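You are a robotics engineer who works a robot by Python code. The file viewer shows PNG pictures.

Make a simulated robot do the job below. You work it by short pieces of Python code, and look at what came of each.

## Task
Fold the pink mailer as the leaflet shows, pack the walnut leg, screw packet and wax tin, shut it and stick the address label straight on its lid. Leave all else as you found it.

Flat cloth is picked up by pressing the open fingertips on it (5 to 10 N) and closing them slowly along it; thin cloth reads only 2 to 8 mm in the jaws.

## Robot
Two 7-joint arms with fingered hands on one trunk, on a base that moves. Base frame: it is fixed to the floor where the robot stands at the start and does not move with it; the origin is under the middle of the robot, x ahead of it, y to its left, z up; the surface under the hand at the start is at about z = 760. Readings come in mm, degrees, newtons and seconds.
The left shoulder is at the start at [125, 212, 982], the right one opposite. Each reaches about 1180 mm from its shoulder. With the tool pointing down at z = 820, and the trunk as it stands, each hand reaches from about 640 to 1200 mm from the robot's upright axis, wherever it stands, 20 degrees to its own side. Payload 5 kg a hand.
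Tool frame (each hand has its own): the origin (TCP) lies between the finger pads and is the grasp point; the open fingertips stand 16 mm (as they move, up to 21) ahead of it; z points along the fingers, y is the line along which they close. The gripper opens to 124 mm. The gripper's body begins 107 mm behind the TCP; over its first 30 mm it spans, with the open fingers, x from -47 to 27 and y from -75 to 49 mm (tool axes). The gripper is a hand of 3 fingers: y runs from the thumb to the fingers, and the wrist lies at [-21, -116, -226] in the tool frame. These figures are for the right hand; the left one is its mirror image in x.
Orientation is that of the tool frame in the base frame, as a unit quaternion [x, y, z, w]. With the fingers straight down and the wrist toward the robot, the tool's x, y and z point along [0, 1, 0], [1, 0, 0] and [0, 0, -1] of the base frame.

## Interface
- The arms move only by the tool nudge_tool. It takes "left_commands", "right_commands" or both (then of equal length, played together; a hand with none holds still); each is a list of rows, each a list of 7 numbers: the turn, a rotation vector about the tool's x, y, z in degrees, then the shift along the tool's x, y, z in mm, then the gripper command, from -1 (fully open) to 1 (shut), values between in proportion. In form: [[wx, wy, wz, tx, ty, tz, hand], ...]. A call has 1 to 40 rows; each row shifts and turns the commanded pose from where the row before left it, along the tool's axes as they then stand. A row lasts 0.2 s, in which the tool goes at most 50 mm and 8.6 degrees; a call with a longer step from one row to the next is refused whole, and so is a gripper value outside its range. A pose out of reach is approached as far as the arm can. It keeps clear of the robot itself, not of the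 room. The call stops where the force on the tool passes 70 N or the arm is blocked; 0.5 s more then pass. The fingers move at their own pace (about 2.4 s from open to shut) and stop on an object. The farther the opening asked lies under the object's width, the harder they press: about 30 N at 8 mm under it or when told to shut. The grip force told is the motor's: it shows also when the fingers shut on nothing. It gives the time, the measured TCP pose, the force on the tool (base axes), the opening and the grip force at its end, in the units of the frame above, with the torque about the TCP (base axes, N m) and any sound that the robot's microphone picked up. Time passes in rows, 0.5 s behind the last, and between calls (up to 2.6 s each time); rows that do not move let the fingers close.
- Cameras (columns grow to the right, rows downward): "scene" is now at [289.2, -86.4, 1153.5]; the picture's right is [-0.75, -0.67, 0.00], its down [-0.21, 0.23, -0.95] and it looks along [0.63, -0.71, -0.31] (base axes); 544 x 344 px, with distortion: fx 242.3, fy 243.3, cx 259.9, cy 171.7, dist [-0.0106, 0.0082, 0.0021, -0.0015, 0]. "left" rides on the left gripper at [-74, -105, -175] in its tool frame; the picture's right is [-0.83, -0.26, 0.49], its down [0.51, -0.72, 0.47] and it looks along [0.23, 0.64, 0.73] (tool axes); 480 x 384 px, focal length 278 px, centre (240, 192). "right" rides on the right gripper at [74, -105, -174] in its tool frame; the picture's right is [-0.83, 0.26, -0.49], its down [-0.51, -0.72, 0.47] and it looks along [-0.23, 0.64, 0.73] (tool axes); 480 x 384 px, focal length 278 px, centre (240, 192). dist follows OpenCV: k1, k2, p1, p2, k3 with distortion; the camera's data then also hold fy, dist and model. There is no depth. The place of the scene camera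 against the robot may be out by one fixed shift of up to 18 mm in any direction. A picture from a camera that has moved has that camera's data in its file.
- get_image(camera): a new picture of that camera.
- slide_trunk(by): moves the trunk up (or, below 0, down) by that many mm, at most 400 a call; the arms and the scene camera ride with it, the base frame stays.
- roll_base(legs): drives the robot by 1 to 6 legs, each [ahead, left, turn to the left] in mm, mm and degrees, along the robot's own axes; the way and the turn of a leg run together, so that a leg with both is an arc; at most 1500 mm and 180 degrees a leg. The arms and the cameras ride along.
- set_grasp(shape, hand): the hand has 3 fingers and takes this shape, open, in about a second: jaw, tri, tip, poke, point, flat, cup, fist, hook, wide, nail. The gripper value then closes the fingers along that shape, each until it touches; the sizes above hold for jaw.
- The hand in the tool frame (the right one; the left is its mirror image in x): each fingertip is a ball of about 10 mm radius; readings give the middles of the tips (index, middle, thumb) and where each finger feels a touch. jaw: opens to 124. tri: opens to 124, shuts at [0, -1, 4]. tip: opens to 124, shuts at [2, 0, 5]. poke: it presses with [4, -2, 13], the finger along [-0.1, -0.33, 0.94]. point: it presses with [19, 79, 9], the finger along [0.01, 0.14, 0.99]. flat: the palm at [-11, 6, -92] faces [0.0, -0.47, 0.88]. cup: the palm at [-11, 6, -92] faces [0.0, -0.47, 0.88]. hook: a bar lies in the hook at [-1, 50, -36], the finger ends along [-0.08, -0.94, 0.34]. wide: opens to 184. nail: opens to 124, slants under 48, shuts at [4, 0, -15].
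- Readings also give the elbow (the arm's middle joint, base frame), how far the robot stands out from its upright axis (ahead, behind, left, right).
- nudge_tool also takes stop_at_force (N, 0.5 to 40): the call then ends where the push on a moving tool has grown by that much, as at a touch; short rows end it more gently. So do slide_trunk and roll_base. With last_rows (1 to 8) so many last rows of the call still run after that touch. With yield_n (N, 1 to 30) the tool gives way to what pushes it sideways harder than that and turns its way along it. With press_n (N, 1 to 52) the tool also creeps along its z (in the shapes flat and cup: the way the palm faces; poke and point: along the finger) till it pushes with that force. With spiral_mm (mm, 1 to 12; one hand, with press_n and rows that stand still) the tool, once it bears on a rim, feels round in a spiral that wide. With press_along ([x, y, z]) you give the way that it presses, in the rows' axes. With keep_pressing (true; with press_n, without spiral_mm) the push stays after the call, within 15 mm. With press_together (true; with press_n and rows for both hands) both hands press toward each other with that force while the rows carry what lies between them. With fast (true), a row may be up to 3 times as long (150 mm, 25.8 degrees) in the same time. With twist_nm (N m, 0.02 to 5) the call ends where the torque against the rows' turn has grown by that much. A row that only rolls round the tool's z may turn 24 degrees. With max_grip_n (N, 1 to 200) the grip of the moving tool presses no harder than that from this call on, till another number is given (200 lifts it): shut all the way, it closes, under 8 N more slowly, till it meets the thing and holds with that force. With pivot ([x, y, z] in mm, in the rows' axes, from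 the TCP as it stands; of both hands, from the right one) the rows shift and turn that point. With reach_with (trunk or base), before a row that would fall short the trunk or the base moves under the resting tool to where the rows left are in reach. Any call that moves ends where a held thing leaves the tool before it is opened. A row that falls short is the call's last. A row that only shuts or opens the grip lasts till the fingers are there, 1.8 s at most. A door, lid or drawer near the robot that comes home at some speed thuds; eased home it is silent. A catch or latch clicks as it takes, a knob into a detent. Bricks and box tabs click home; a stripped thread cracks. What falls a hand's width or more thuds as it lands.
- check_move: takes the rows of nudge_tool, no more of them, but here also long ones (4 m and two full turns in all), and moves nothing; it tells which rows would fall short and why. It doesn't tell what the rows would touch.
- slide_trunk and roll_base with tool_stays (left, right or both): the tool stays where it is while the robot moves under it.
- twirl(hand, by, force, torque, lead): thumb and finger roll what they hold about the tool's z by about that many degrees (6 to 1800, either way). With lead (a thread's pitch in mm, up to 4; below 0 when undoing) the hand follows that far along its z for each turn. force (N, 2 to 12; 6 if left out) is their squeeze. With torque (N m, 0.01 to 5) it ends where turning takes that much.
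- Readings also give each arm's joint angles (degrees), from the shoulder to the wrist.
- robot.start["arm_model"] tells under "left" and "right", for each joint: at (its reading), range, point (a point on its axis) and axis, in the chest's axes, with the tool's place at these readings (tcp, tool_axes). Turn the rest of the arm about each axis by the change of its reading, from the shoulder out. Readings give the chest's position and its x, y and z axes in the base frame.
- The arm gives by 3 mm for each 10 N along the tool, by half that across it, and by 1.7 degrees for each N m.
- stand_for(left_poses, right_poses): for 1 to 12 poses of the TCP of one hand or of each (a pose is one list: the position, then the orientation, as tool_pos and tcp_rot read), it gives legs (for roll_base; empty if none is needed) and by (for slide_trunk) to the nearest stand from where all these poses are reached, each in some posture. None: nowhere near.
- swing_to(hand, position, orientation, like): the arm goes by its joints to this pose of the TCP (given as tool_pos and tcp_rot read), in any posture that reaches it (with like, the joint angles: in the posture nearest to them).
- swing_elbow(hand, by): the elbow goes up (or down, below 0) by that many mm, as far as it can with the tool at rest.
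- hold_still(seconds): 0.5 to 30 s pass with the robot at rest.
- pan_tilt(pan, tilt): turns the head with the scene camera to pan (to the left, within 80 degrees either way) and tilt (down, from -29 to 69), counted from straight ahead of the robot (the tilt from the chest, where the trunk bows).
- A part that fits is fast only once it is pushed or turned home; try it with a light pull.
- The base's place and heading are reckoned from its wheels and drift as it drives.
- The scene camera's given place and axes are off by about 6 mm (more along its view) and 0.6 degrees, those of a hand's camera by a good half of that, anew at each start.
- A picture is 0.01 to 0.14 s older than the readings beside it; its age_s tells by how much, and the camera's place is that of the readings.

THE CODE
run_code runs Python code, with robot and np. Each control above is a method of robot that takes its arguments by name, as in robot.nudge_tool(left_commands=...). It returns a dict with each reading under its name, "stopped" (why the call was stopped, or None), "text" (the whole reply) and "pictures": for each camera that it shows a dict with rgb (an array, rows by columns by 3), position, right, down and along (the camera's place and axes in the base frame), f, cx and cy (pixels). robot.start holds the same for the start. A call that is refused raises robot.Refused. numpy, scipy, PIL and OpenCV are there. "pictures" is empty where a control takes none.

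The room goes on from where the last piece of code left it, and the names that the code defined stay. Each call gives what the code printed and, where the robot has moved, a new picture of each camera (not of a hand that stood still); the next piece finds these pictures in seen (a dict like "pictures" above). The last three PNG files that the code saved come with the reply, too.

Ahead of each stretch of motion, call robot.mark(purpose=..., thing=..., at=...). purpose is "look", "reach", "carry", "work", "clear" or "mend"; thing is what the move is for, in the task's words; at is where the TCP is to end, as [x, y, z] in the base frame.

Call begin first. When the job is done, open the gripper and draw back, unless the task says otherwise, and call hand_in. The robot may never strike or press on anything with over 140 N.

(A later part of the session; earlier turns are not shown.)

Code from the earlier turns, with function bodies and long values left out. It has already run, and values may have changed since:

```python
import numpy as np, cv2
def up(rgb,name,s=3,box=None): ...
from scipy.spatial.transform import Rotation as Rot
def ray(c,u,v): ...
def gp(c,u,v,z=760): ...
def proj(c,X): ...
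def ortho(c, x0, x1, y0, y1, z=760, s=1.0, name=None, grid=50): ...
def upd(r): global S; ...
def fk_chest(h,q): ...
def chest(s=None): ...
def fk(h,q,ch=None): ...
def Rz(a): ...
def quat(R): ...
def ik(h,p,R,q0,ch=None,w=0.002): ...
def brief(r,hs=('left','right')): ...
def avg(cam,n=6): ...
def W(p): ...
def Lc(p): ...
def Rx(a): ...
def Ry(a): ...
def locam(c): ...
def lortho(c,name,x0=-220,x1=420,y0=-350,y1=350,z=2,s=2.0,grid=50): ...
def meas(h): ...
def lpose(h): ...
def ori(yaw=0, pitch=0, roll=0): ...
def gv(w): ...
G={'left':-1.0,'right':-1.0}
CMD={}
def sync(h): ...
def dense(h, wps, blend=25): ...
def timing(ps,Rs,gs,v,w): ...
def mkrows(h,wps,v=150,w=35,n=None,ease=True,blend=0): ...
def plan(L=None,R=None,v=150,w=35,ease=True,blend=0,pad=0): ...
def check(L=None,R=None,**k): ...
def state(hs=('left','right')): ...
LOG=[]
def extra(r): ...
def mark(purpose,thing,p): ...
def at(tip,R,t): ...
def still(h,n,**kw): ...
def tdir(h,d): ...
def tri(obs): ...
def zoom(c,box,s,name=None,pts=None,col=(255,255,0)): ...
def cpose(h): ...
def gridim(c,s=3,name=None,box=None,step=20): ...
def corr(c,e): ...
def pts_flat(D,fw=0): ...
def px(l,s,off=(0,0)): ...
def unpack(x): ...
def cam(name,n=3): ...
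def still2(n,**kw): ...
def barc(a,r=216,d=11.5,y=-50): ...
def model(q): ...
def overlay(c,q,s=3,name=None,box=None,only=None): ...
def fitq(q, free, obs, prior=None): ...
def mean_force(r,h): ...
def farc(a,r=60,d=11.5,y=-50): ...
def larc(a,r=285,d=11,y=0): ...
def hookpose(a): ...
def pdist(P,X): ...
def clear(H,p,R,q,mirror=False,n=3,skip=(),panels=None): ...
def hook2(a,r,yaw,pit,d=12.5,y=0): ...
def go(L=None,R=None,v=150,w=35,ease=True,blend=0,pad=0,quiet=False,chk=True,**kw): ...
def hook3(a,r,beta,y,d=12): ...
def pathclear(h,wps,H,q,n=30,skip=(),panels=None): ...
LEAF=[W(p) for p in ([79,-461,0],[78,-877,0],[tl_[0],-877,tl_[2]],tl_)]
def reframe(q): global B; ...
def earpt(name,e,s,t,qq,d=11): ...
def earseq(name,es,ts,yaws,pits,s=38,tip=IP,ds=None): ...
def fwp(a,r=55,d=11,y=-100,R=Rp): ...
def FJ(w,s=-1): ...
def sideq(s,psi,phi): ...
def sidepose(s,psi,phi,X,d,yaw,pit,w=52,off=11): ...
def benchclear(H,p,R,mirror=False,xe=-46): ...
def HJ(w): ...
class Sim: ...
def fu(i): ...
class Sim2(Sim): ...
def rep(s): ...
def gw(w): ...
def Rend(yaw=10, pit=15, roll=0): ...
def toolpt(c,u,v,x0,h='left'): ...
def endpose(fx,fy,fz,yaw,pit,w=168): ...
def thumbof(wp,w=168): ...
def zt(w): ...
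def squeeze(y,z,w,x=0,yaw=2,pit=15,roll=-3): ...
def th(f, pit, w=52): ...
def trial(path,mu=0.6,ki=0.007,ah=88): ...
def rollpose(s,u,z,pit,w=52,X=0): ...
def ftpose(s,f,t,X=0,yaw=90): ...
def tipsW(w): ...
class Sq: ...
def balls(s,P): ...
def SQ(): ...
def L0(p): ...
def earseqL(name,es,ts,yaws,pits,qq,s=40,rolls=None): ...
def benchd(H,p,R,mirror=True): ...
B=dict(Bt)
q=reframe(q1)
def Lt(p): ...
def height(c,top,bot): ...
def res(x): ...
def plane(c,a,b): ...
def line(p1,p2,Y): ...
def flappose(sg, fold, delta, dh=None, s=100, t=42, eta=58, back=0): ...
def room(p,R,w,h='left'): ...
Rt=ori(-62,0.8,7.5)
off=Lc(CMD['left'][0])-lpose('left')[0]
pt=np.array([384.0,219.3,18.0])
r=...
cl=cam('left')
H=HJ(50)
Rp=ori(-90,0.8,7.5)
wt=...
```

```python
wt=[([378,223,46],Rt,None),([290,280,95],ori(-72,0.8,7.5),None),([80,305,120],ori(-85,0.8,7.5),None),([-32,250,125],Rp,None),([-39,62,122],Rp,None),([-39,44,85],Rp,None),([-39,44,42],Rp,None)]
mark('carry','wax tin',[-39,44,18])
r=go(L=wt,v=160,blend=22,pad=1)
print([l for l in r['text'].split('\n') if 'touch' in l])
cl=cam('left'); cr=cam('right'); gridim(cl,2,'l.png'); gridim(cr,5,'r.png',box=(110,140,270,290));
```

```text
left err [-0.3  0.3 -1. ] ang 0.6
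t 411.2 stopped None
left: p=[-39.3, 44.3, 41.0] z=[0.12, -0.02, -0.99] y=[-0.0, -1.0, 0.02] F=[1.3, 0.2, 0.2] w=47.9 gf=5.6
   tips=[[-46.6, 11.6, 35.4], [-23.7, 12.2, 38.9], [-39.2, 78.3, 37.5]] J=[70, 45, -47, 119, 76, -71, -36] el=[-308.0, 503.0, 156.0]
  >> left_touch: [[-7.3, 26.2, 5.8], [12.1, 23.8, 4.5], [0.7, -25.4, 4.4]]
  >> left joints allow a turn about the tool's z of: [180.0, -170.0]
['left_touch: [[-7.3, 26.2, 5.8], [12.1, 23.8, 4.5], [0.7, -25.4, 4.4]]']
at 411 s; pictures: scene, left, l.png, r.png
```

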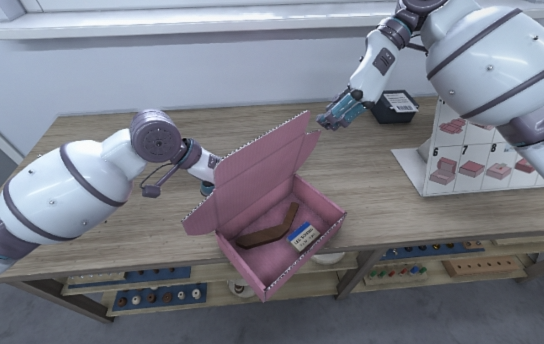

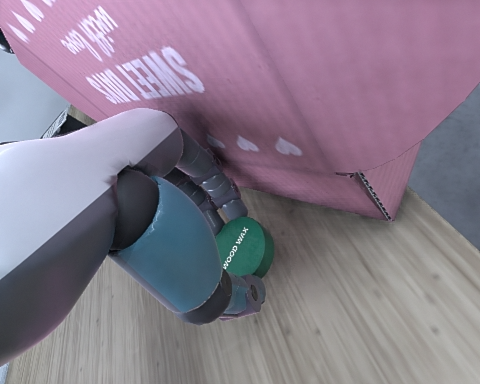

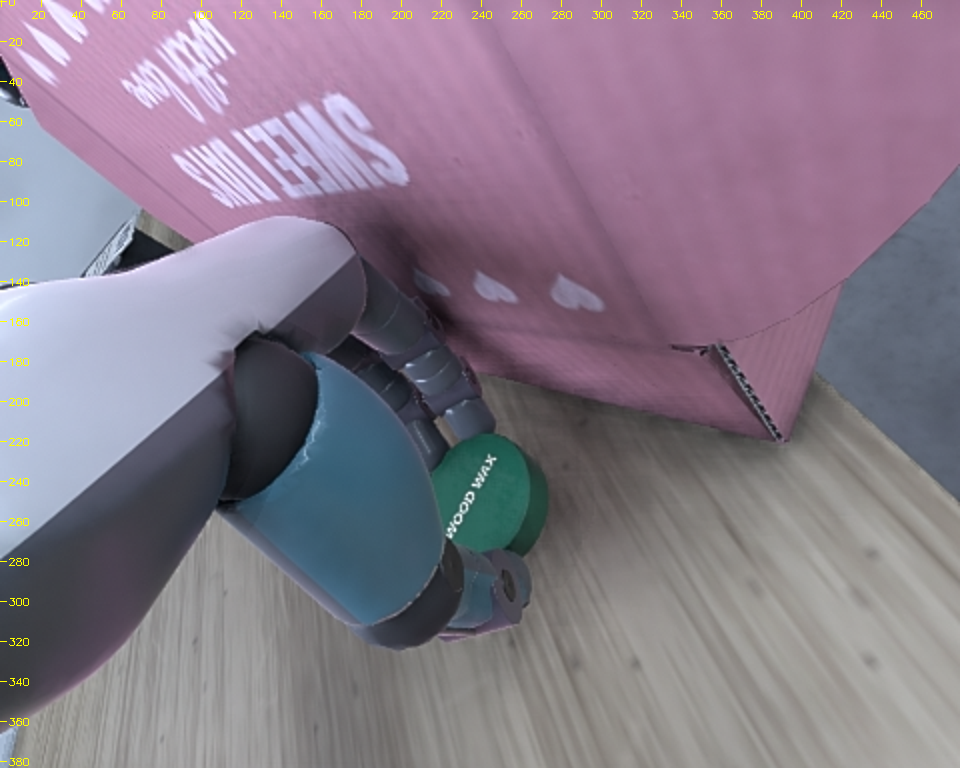

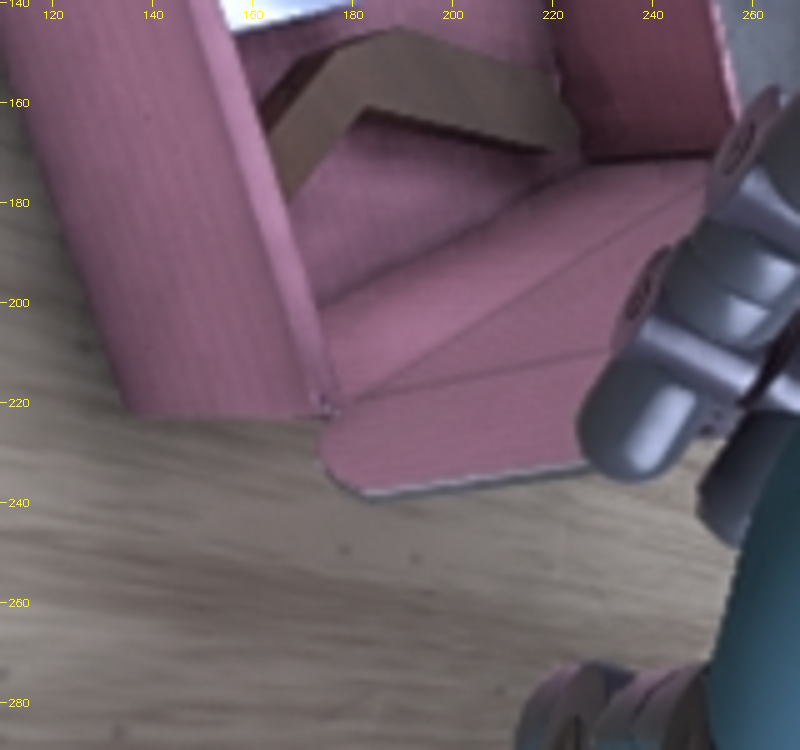

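```python
cs=cam('scene',5); cl=cam('left',5); cr=cam('right',5)
gridim(cs,6,'s.png',box=(170,95,370,315),step=10); gridim(cr,2,'r.png'); gridim(cl,2,'l.png')
```

```text
at 411 s; pictures: s.png, r.png, l.png
```

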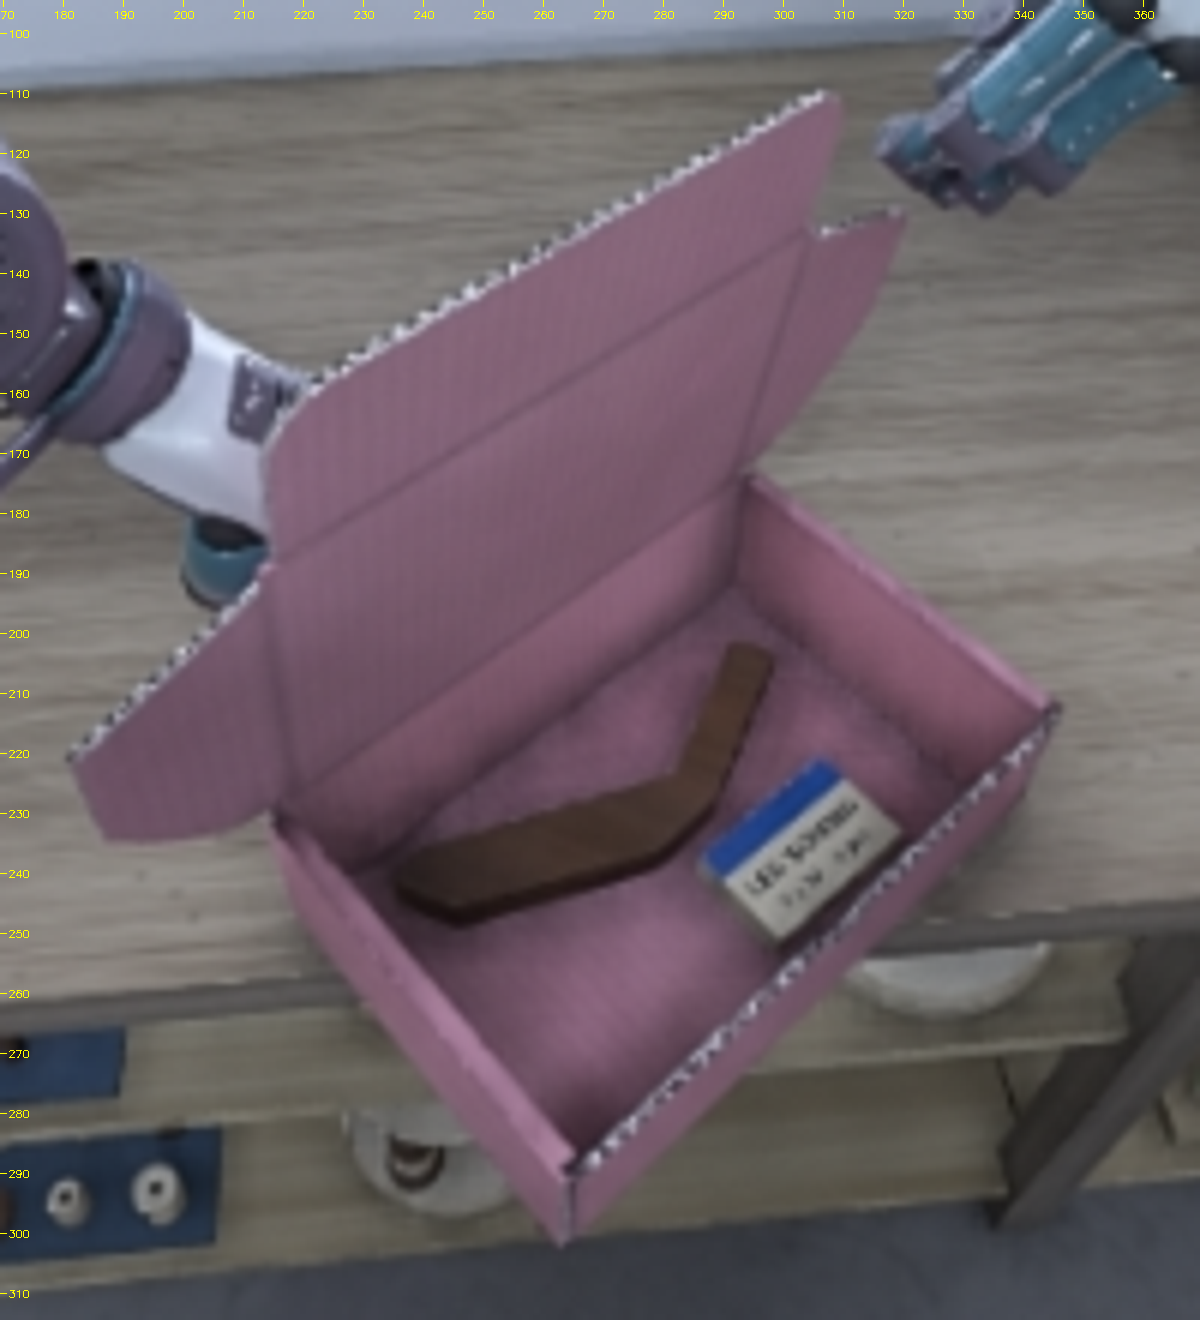

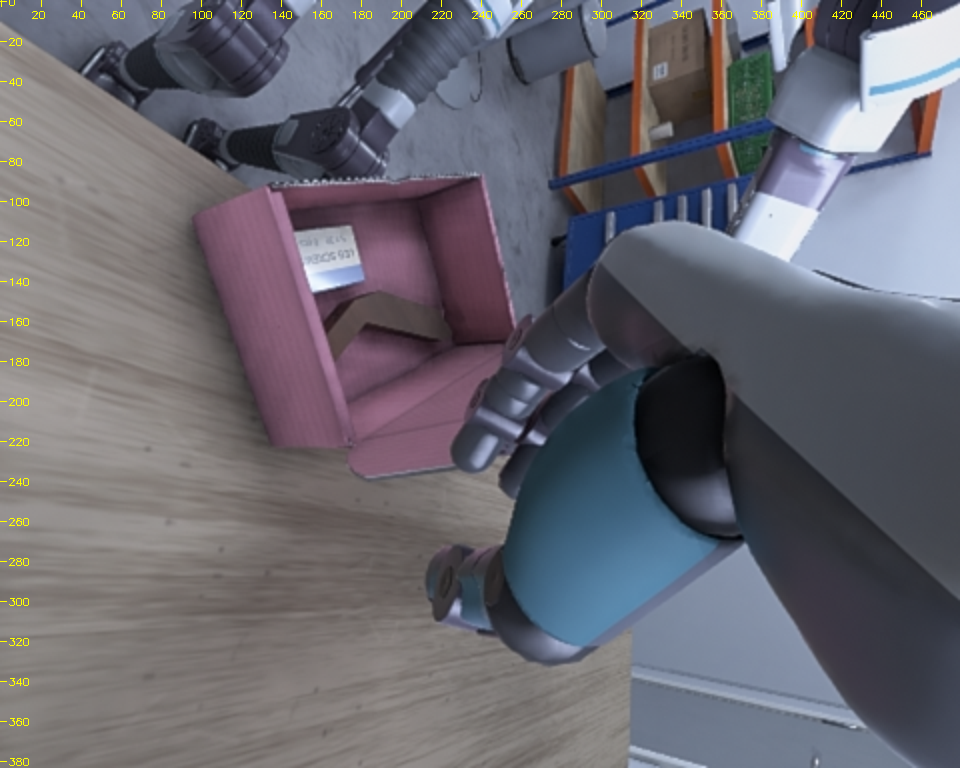

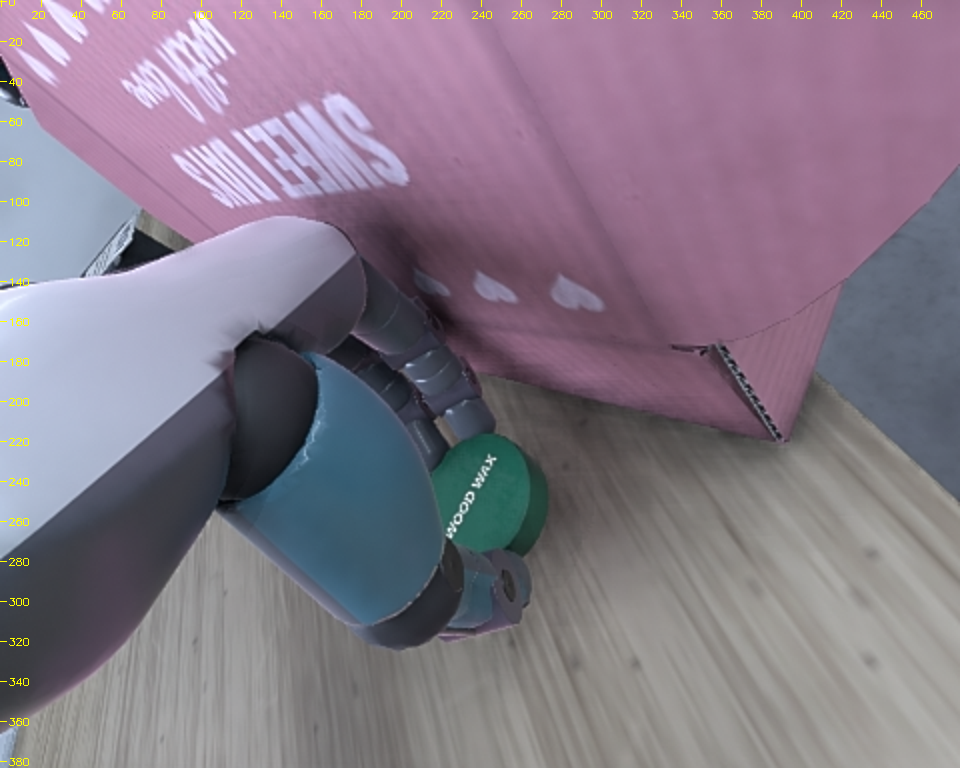

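```python
q_old=dict(q)
obs=[(cs,{('fw',1):(263,301.5),('fw',2):(264.5,289.5),('fw',6):(345.5,212.5),('bw',2):(215.5,231),('bw',3):(294.5,174),('lid',2):(214.5,188.5),('lid',3):(304,133),('duL',4):(187,234),('duL',5):(181.5,221)}),
     (cr,{('fw',0):(96.5,109),('bw',0):(136,222.5),('bw',3):(175,222),('fw',2):(241,87.5),('fw',6):(136,93)}),
     (cl,{('bw',1):(391,220),('bw',2):(359,172)})]
obs[0][1].pop(('duL',4)); obs[0][1].pop(('duL',5))
q1=fitq(dict(q,x=-130,y=-70,yaw=40),['x','y','yaw','lid','bw'],obs,prior={'x':500,'y':500,'yaw':200})
overlay(cs,q1,5,'s.png',box=(170,95,370,315)); overlay(cl,q1,2,'l.png'); overlay(cr,q1,4,'r.png',box=(80,60,300,270))
for uv in [(172,262),(220,258),(320,249),(366,245.5)]: print('edge',Lc(gp(cs,*uv,760.3)).round())
print(Lc(gp(cl,410,188,760.3)).round(),Lc(gp(cl,478,254,760.3)).round(),Lc(gp(cr,2,12,760.3)).round(),Lc(gp(cr,120,93,760.3)).round())
```

```text
res [ 1.3 -1.2  1.   0.7 -0.4  1.  -0.  -0.9 -1.  -0.6 -1.7  1.9  0.4 -0.9
  4.1  0.1  2.8 -2.   2.4 -0.6 -0.8 -0.   1.9  0.2 -0.4 -0.  -2.8 -0.7]
{'bw': 88.7, 'lid': 8.1, 'fw': 88.3, 'x': -121.3, 'yaw': 40.4, 'y': -75.3, 'ebR': 90, 'ebL': 90, 'efR': 90, 'soR': 90, 'stR': 90, 'siR': 90, 'z': 0, 'efL': 90, 'soL': 90, 'stL': 90, 'siL': 90}
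edge [-177.  177.    0.]
edge [-170.   68.    0.]
edge [-153. -169.    0.]
edge [-146. -281.    0.]
[-164.   56.    0.] [-167.  112.    0.] [-134. -340.    0.] [-141. -203.    0.]
at 411 s; pictures: s.png, l.png, r.png
```

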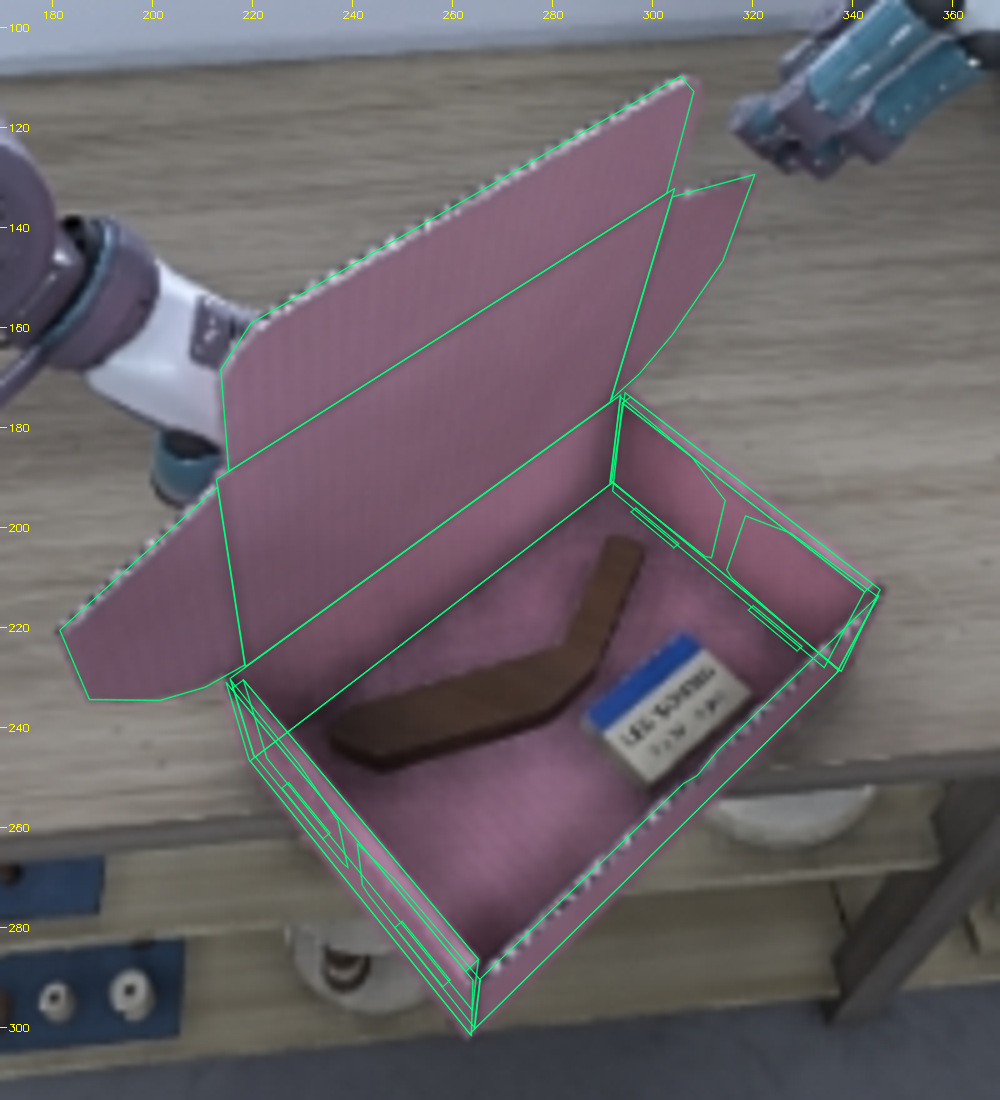

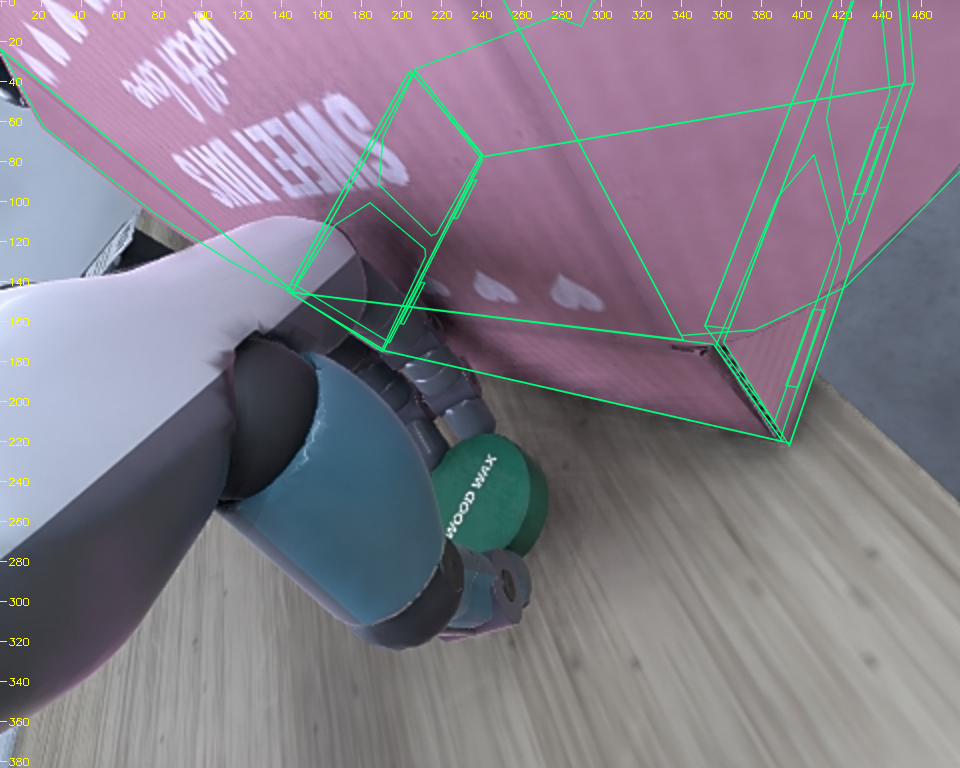

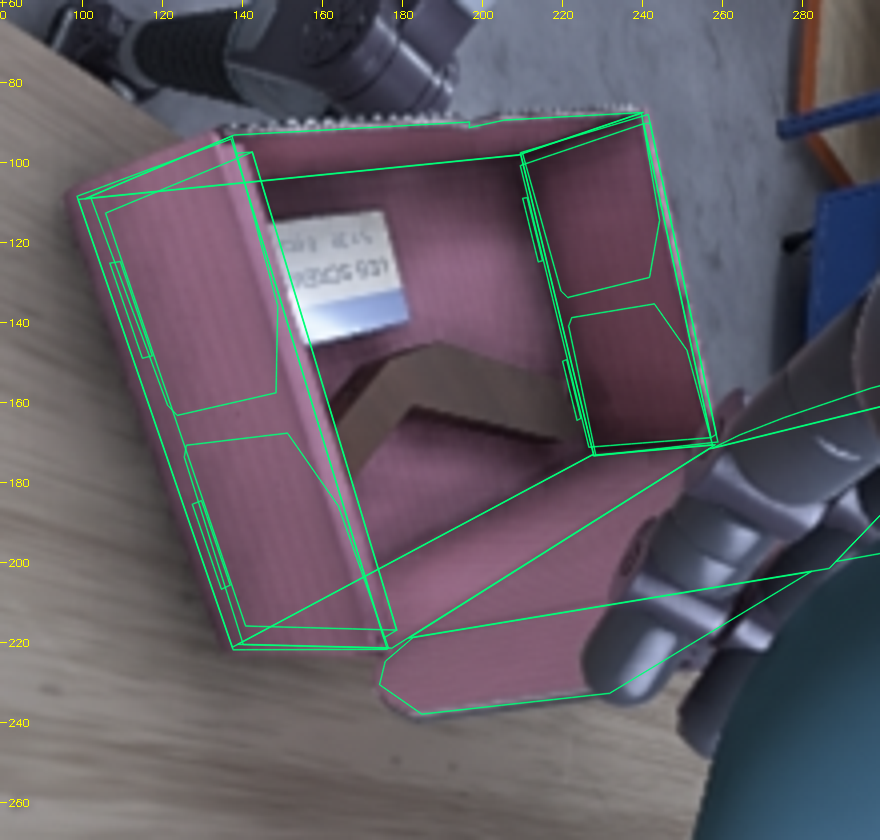

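```python
def rowposes(h,rows):
    p,R=CMD[h]; out=[]
    for rw in rows:
        for f in (0.5,1.0):
            pp=p+R@(np.array(rw[3:6])*f); RR=R@Rot.from_rotvec(np.radians(rw[:3])*f).as_matrix()
            out.append((Lc(pp),Rz(-B['yaw'])@RR,(1-rw[6])*62))
        p,R=pp,RR
    return out
def rclear(L=None,R=None,q=None,H=None,skip=(),panels=None,every=2,reach=True,**k):
    assert k.get('blend',0)<=1.0
    pl=plan(L,R,**k)
    for h,x in pl.items():
        ps=rowposes(h,x[0]); out=[]; sg=np.array([-1,1,1]) if h=='left' else 1
        for i,(p,Rr,w_) in enumerate(ps):
            Hh=(H or {}).get(h) or HJ(w_); qq=q(i/(len(ps)-1)) if callable(q) else q
            c_=clear(Hh,p,Rr,qq,mirror=(h=='left'),n=1,skip=skip,panels=panels)[0]
            lf=min(pdist(np.array(LEAF),W(p+Rr@(np.array(x_)*sg)))-r_ for x_,r_ in Hh.values())
            tb=min((p+Rr@(np.array(x_)*sg))[2]-r_ for x_,r_ in Hh.values())
            out.append((c_,lf,tb))
        print(h,len(x[0]),'rows; min box',min(o[0] for o in out),'leaflet %.0f bench %.0f'%(min(o[1] for o in out),min(o[2] for o in out)))
        print('   ',' '.join(f"{o[0][0]}{o[0][1]}/{o[0][2]}" for o in out[1::every]))
    if reach: print(robot.check_move(**{h+'_commands':x[0] for h,x in pl.items()})['text'])
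_go=go if go.__name__=='go' else _go
def go2(L=None,R=None,**k):
    assert k.get('blend',0)<=1.0,'blend is in seconds'
    return _go(L,R,**k)
go=go2
print(clear(HJ(30),*lpose('right'),q1,n=4), clear(HJ(48),*lpose('left'),q1,mirror=True,n=4))
def pushpose(x,y,yaw,gap=0,off=22,z=38):
    Rb=Rz(yaw); R=ori(yaw+90+6,0,0); 
    R=Rot.from_rotvec(np.radians(-12)*(Rb@np.array([0,1,0]))).as_matrix()@R
    mid=(np.array([-16,72,5])+np.array([0,-72,2]))/2
    P=np.array([x,y,0])+Rb@np.array([-79-1.5-1-10.5-gap,off,z])
    return P-R@mid,R
p_,R_=pushpose(q1['x'],q1['y'],q1['yaw'])
print(p_,R_.round(2)); print(clear(HJ(124),p_,R_,q1,n=6))
```

```text
[(11, 'it', 'duR'), (17, 'mt', 'duR'), (22, 'm1', 'duR'), (25, 'i1', 'duR')] [(-6, 'i2', 'lid'), (7, 'i1', 'bw'), (9, 'imcp', 'lid'), (13, 'm2', 'lid')]
[-211.55888077 -124.32551088   39.76933477] [[-0.67 -0.72  0.16]
 [-0.71  0.69  0.13]
 [-0.21 -0.02 -0.98]]
[(0, 'mt', 'fw'), (0, 'tt', 'fw'), (1, 'tk', 'fw'), (3, 'm1', 'fw'), (7, 'm2', 'fw'), (12, 'tm', 'fw')]
at 411 s; pictures: none, as the robot has not moved
```

```python
def pushpose(x,y,yaw,gap=0,off=22,z=36,lean=20):
    Rb=Rz(yaw); R=ori(yaw+90+6,0,0); 
    R=Rot.from_rotvec(np.radians(-lean)*(Rb@np.array([0,1,0]))).as_matrix()@R
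    mid=(np.array([-16,72,5])+np.array([0,-72,2]))/2
    P=np.array([x,y,0])+Rb@np.array([-79-1.5-1-10.5-gap,off,z])
    return P-R@mid,R
p0,R0=pushpose(q1['x'],q1['y'],q1['yaw'],gap=18)
print(clear(HJ(124),*pushpose(q1['x'],q1['y'],q1['yaw']),q1,n=6))
wl=[([-18,68,48],Rp,None),([0,190,95],Rp,None),([-25,300,125],Rp,None)]
wr2=[([70,-235,240],None,gv(30)),([-60,-290,200],ori(125,0,0),gv(70)),(p0+[-15,-50,90],R0,-1),(p0+[-8,-7,30],R0,-1),(p0,R0,-1)]
rclear(L=wl,R=wr2,q=q1,H={'left':H},v=140,w=35,blend=0.3)
```

```text
[(0, 'mt', 'fw'), (0, 'tt', 'fw'), (5, 'tk', 'fw'), (5, 'm1', 'fw'), (13, 'm2', 'fw'), (17, 'tm', 'fw')]
left 22 rows; min box (-3, 'i2', 'lid') leaflet 458 bench 27
    0i2/lid 13i2/lid 24i2/lid 35i2/lid 46i2/lid 56i2/lid 66i2/lid 76i2/lid 86i2/lid 96i2/lid 105i2/lid 114i2/lid 122i2/lid 130i2/lid 137i2/lid 144i2/duL 150i2/duL 157i2/duL 163i2/duL 169i2/duL 176i2/duL 179i2/duL
right 22 rows; min box (17, 'it', 'duR') leaflet 103 bench 17
    23mt/duR 36mt/duR 46mt/duR 53mt/duR 63mt/duR 76mt/duR 90mt/duR 105mt/duR 112m2/tk 102mt/soR 94mt/siR 87mt/fw 81mt/fw 77mt/fw 74mt/fw 73mt/fw 69mt/fw 60mt/fw 46mt/fw 32mt/fw 22mt/fw 18mt/fw
every row is in reach
left fingertips at the last pose, as now bent (base frame): [[569.0, -648.0, 878.0], [592.0, -650.0, 882.0], [588.0, -582.0, 880.0]]
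right fingertips at the last pose, as now bent (base frame): [[296.0, -999.0, 788.0], [313.0, -986.0, 796.0], [332.0, -1034.0, 795.0]]
at 411 s; pictures: scene
```

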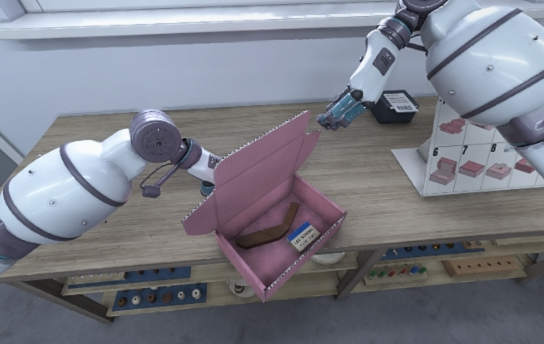

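```python
def boxarc(x,y,yaw,straight,r_,n=6):
    out=[]; h=np.radians(yaw); c=np.array([x,y])+12*np.array([np.cos(h),np.sin(h)])
    c=c+straight*np.array([np.cos(h),np.sin(h)]); out.append((*(c-12*np.array([np.cos(h),np.sin(h)])),yaw))
    pole=c+r_*np.array([np.sin(h),-np.cos(h)])
    for a in np.linspace(h,0,n+1)[1:]:
        cc=pole+r_*np.array([-np.sin(a),np.cos(a)])-12*np.array([np.cos(a),np.sin(a)]); out.append((*cc,np.degrees(a)))
    return out
arc=boxarc(q1['x'],q1['y'],q1['yaw'],45,145); print(np.round(arc))
wp=[pushpose(*a)+(None,) for a in arc]
check(R=wr2+wp,v=230,w=40)
mark('mend','pink mailer',p0)
r=go(L=wl,R=wr2,v=140,w=35,blend=0.3,pad=1)
cs=cam('scene'); cr=cam('right'); overlay(cs,q1,4,'s.png',box=(150,90,420,344)); overlay(cr,q1,2,'r.png');
```

```text
[[-87. -46.  40.]
 [-74. -35.  34.]
 [-60. -25.  27.]
 [-45. -17.  20.]
 [-29. -11.  13.]
 [-13.  -6.   7.]
 [  4.  -4.   0.]]
23 rows: every row is in reach
right fingertips at the last pose, as now bent (base frame): [[462.0, -858.0, 787.0], [485.0, -859.0, 796.0], [467.0, -908.0, 794.0]]
left err [ 0.7 -1.4 -1.2] ang 0.4
right err [-2.4  1.3  0.2] ang 0.5
t 416.2 stopped None
left: p=[-24.3, 298.6, 123.8] z=[0.13, -0.02, -0.99] y=[-0.0, -1.0, 0.02] F=[0.7, -0.2, 0.3] w=47.9 gf=5.9
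   tips=[[-31.6, 265.9, 118.1], [-8.7, 266.5, 121.6], [-24.3, 332.2, 119.6]] J=[64, 68, -31, 112, 104, -74, -62] el=[-417.0, 623.0, 277.0]
right: p=[-227.8, -134.8, 36.8] z=[0.25, 0.22, -0.94] y=[-0.72, 0.7, -0.03] F=[0.1, 0.0, -0.4] w=116.4 gf=0.1
   tips=[[-284.0, -90.6, 27.2], [-267.2, -73.0, 34.9], [-174.8, -184.9, 37.4]] J=[68, 61, -57, 137, 91, -68, -80] el=[-391.0, -642.0, 231.0]
  >> left_touch: [[-6.4, 25.7, 5.7], [12.2, 23.4, 4.1], [1.1, -25.9, 4.3]]
  >> left joints allow a turn about the tool's z of: [140.0, -190.0]
  >> right joints allow a turn about the tool's z of: [50.0, -110.0]
at 417 s; pictures: scene, right, left, s.png, r.png
```

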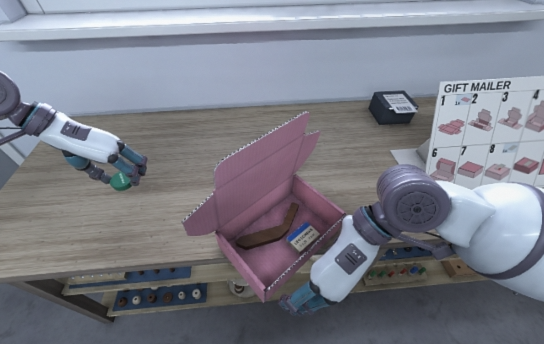

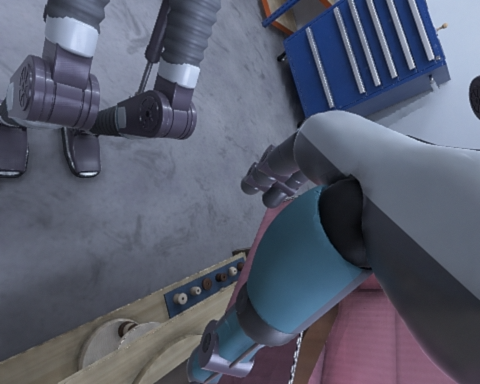

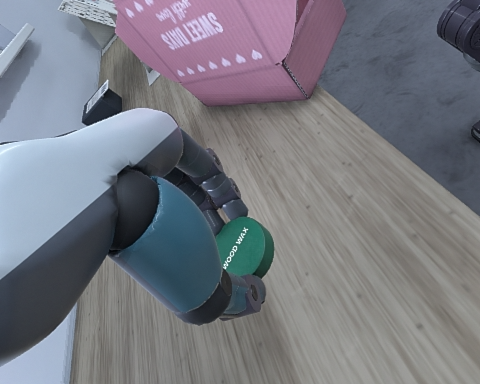

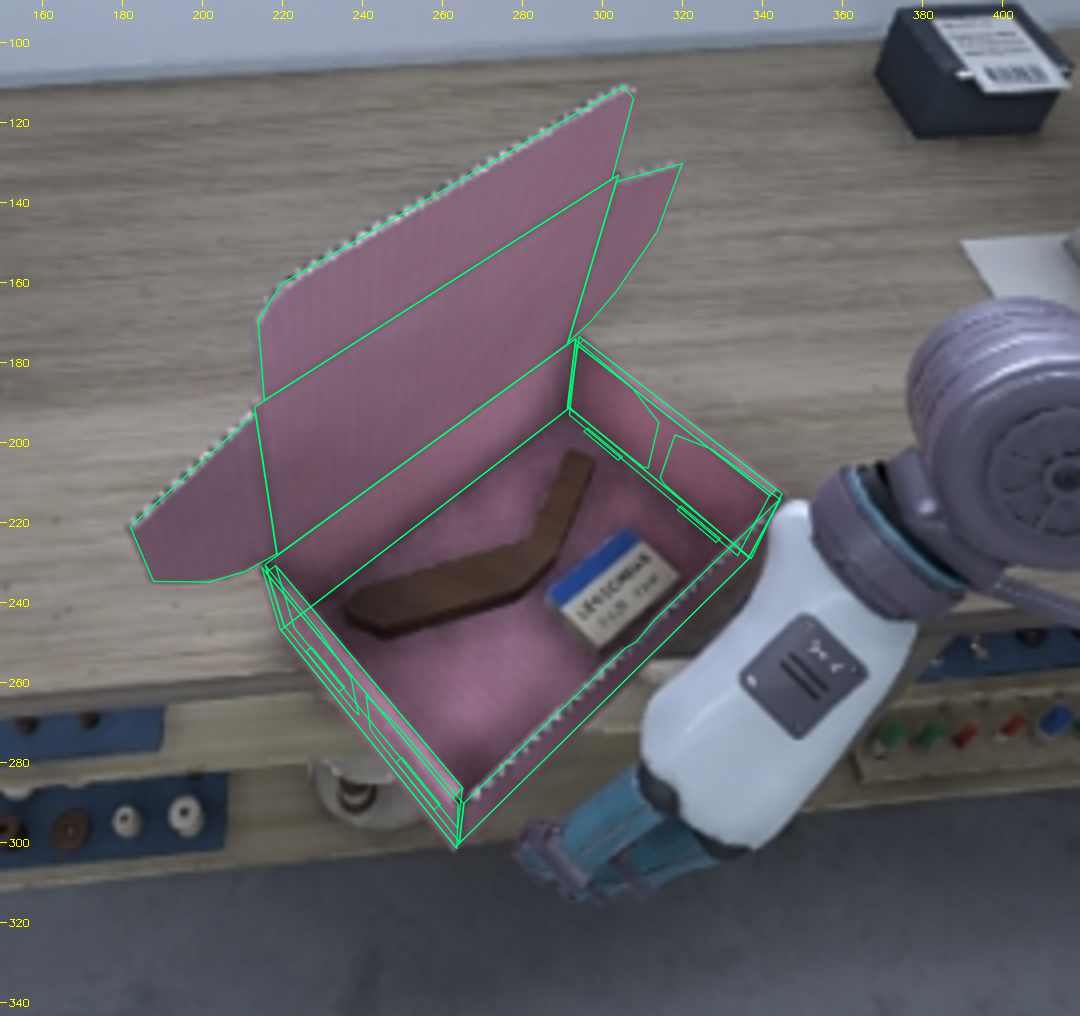

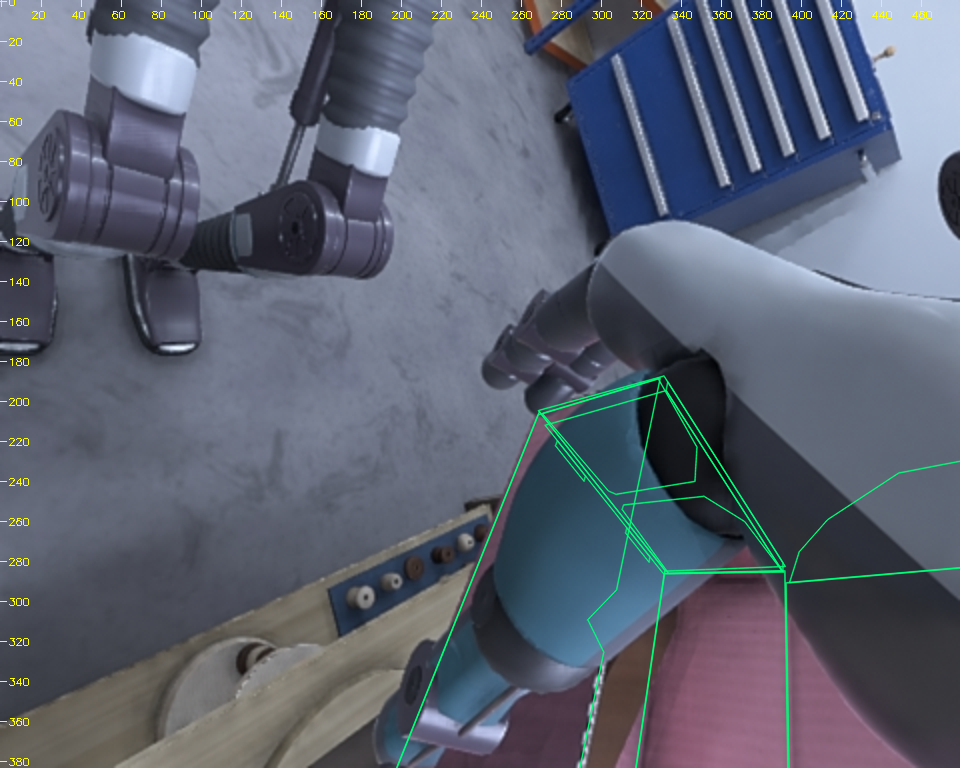

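```python
mark('mend','pink mailer',wp[3][0])
r=go(R=[pushpose(q1['x'],q1['y'],q1['yaw'])+(None,)]+wp[:4],v=50,w=14,blend=0.2)
cs=cam('scene'); cl=cam('left'); qe=dict(q1,x=arc[3][0],y=arc[3][1],yaw=arc[3][2]); overlay(cs,qe,4,'s.png',box=(150,70,420,320)); overlay(cl,qe,2,'l.png');
```

```text
right err [-0.4  2.5 -0.5] ang 0.3
t 420.5 stopped None
right: p=[-147.4, -29.3, 36.1] z=[0.32, 0.12, -0.94] y=[-0.44, 0.9, -0.04] F=[-0.7, -0.7, -0.4] w=116.6 gf=0.1
   tips=[[-185.1, 31.5, 26.3], [-165.5, 42.6, 33.5], [-115.7, -93.3, 36.4]] J=[72, 45, -59, 131, 72, -68, -51] el=[-308.0, -553.0, 161.0]
  >> left_touch: [[-6.4, 26.3, 6.9], [12.5, 23.3, 3.8], [0.3, -26.5, 3.2]]
  >> right_touch: [-, [-24.1, 72.3, 8.0], -]
  >> right joints allow a turn about the tool's z of: [70.0, -220.0]
at 421 s; pictures: scene, right, s.png, l.png
```

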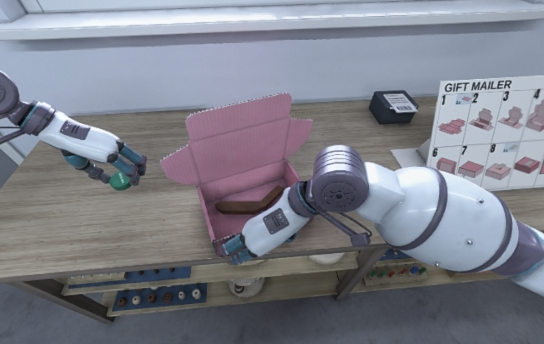

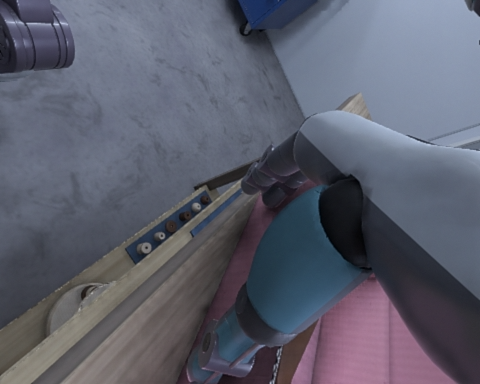

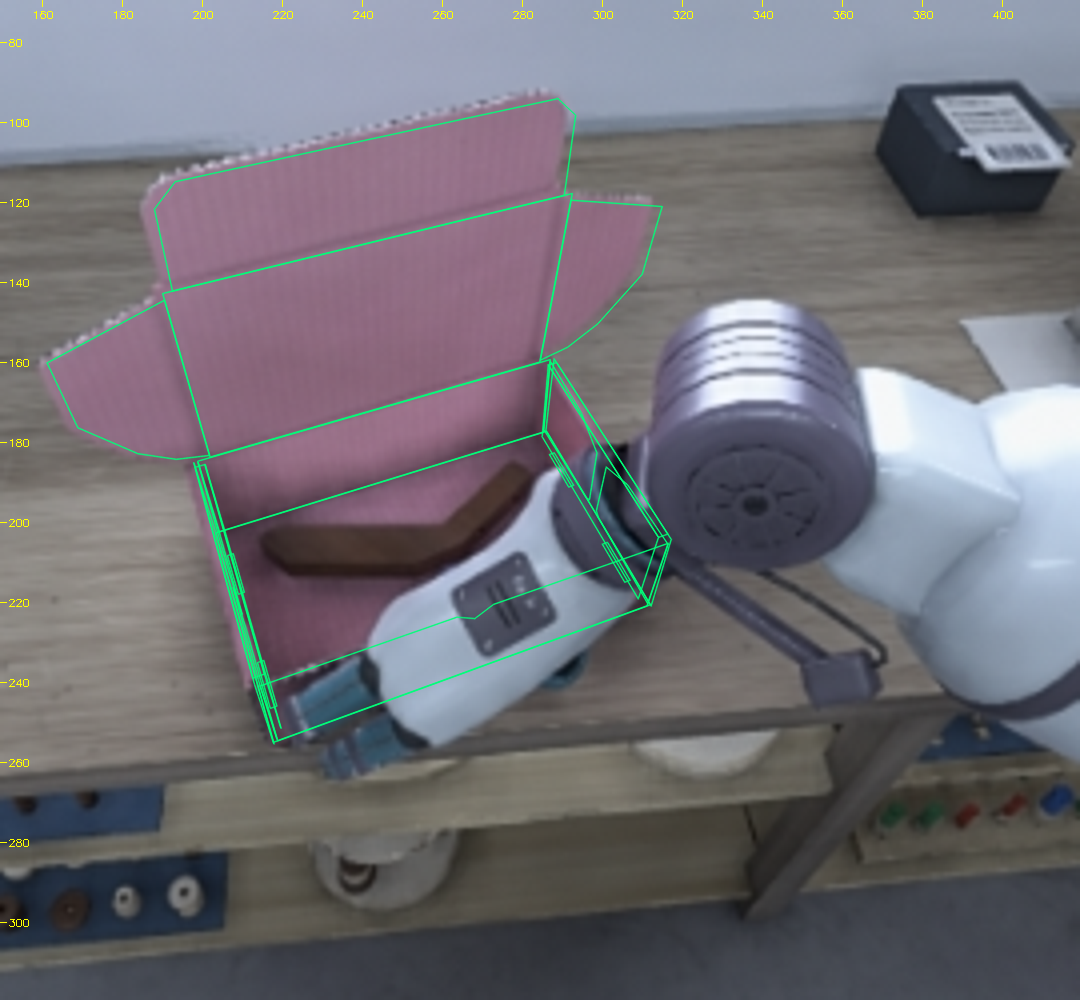

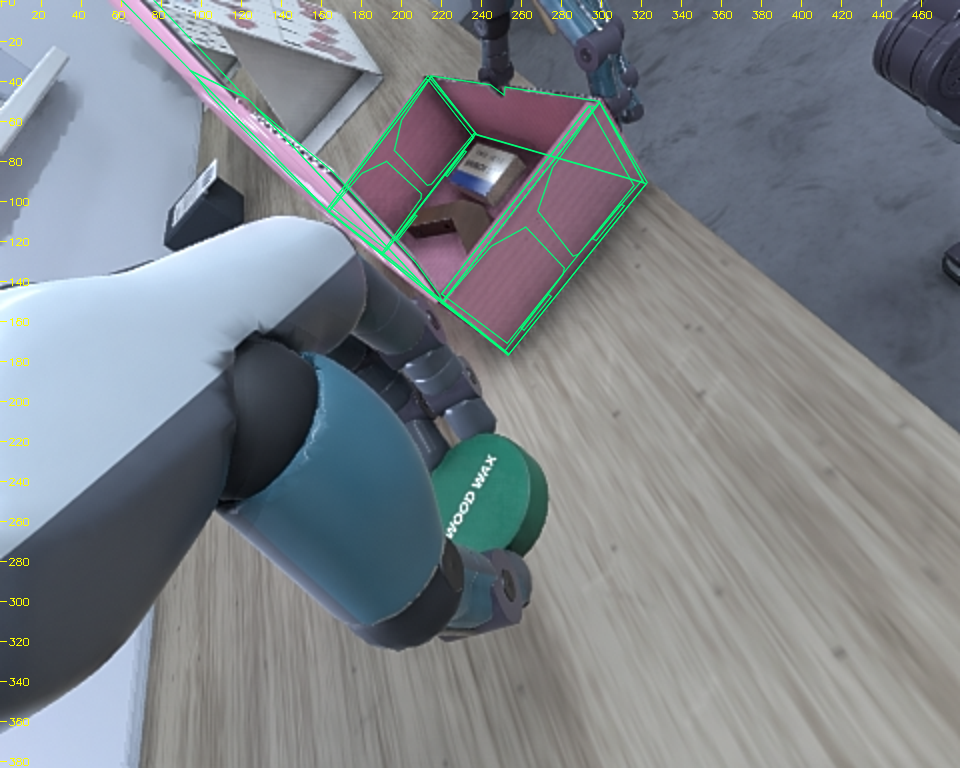

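```python
mark('mend','pink mailer',wp[-1][0])
r=go(R=wp[4:],v=50,w=14,blend=0.2)
cs=cam('scene',5); cl=cam('left',5); qe=dict(q1,x=arc[-1][0],y=arc[-1][1],yaw=arc[-1][2]); overlay(cs,qe,6,'s.png',box=(160,70,340,240)); overlay(cl,qe,5,'l.png',box=(100,0,300,170));
```

```text
right err [0.7 0.9 1.3] ang 0.5
t 423.5 stopped None
right: p=[-95.9, 18.3, 37.9] z=[0.34, -0.01, -0.94] y=[-0.1, 0.99, -0.04] F=[-0.9, -0.2, 0.2] w=116.5 gf=0.0
   tips=[[-109.9, 88.3, 27.6], [-86.3, 91.3, 35.8], [-88.6, -52.8, 38.7]] J=[72, 36, -59, 128, 54, -71, -27] el=[-279.0, -494.0, 127.0]
  >> left_touch: [[-6.5, 25.8, 6.0], [12.3, 23.8, 4.7], [1.2, -25.8, 5.4]]
  >> right_touch: [-, [-24.0, 71.6, 7.3], -]
  >> right joints allow a turn about the tool's z of: [180.0, -240.0]
at 424 s; pictures: scene, right, s.png, l.png
```

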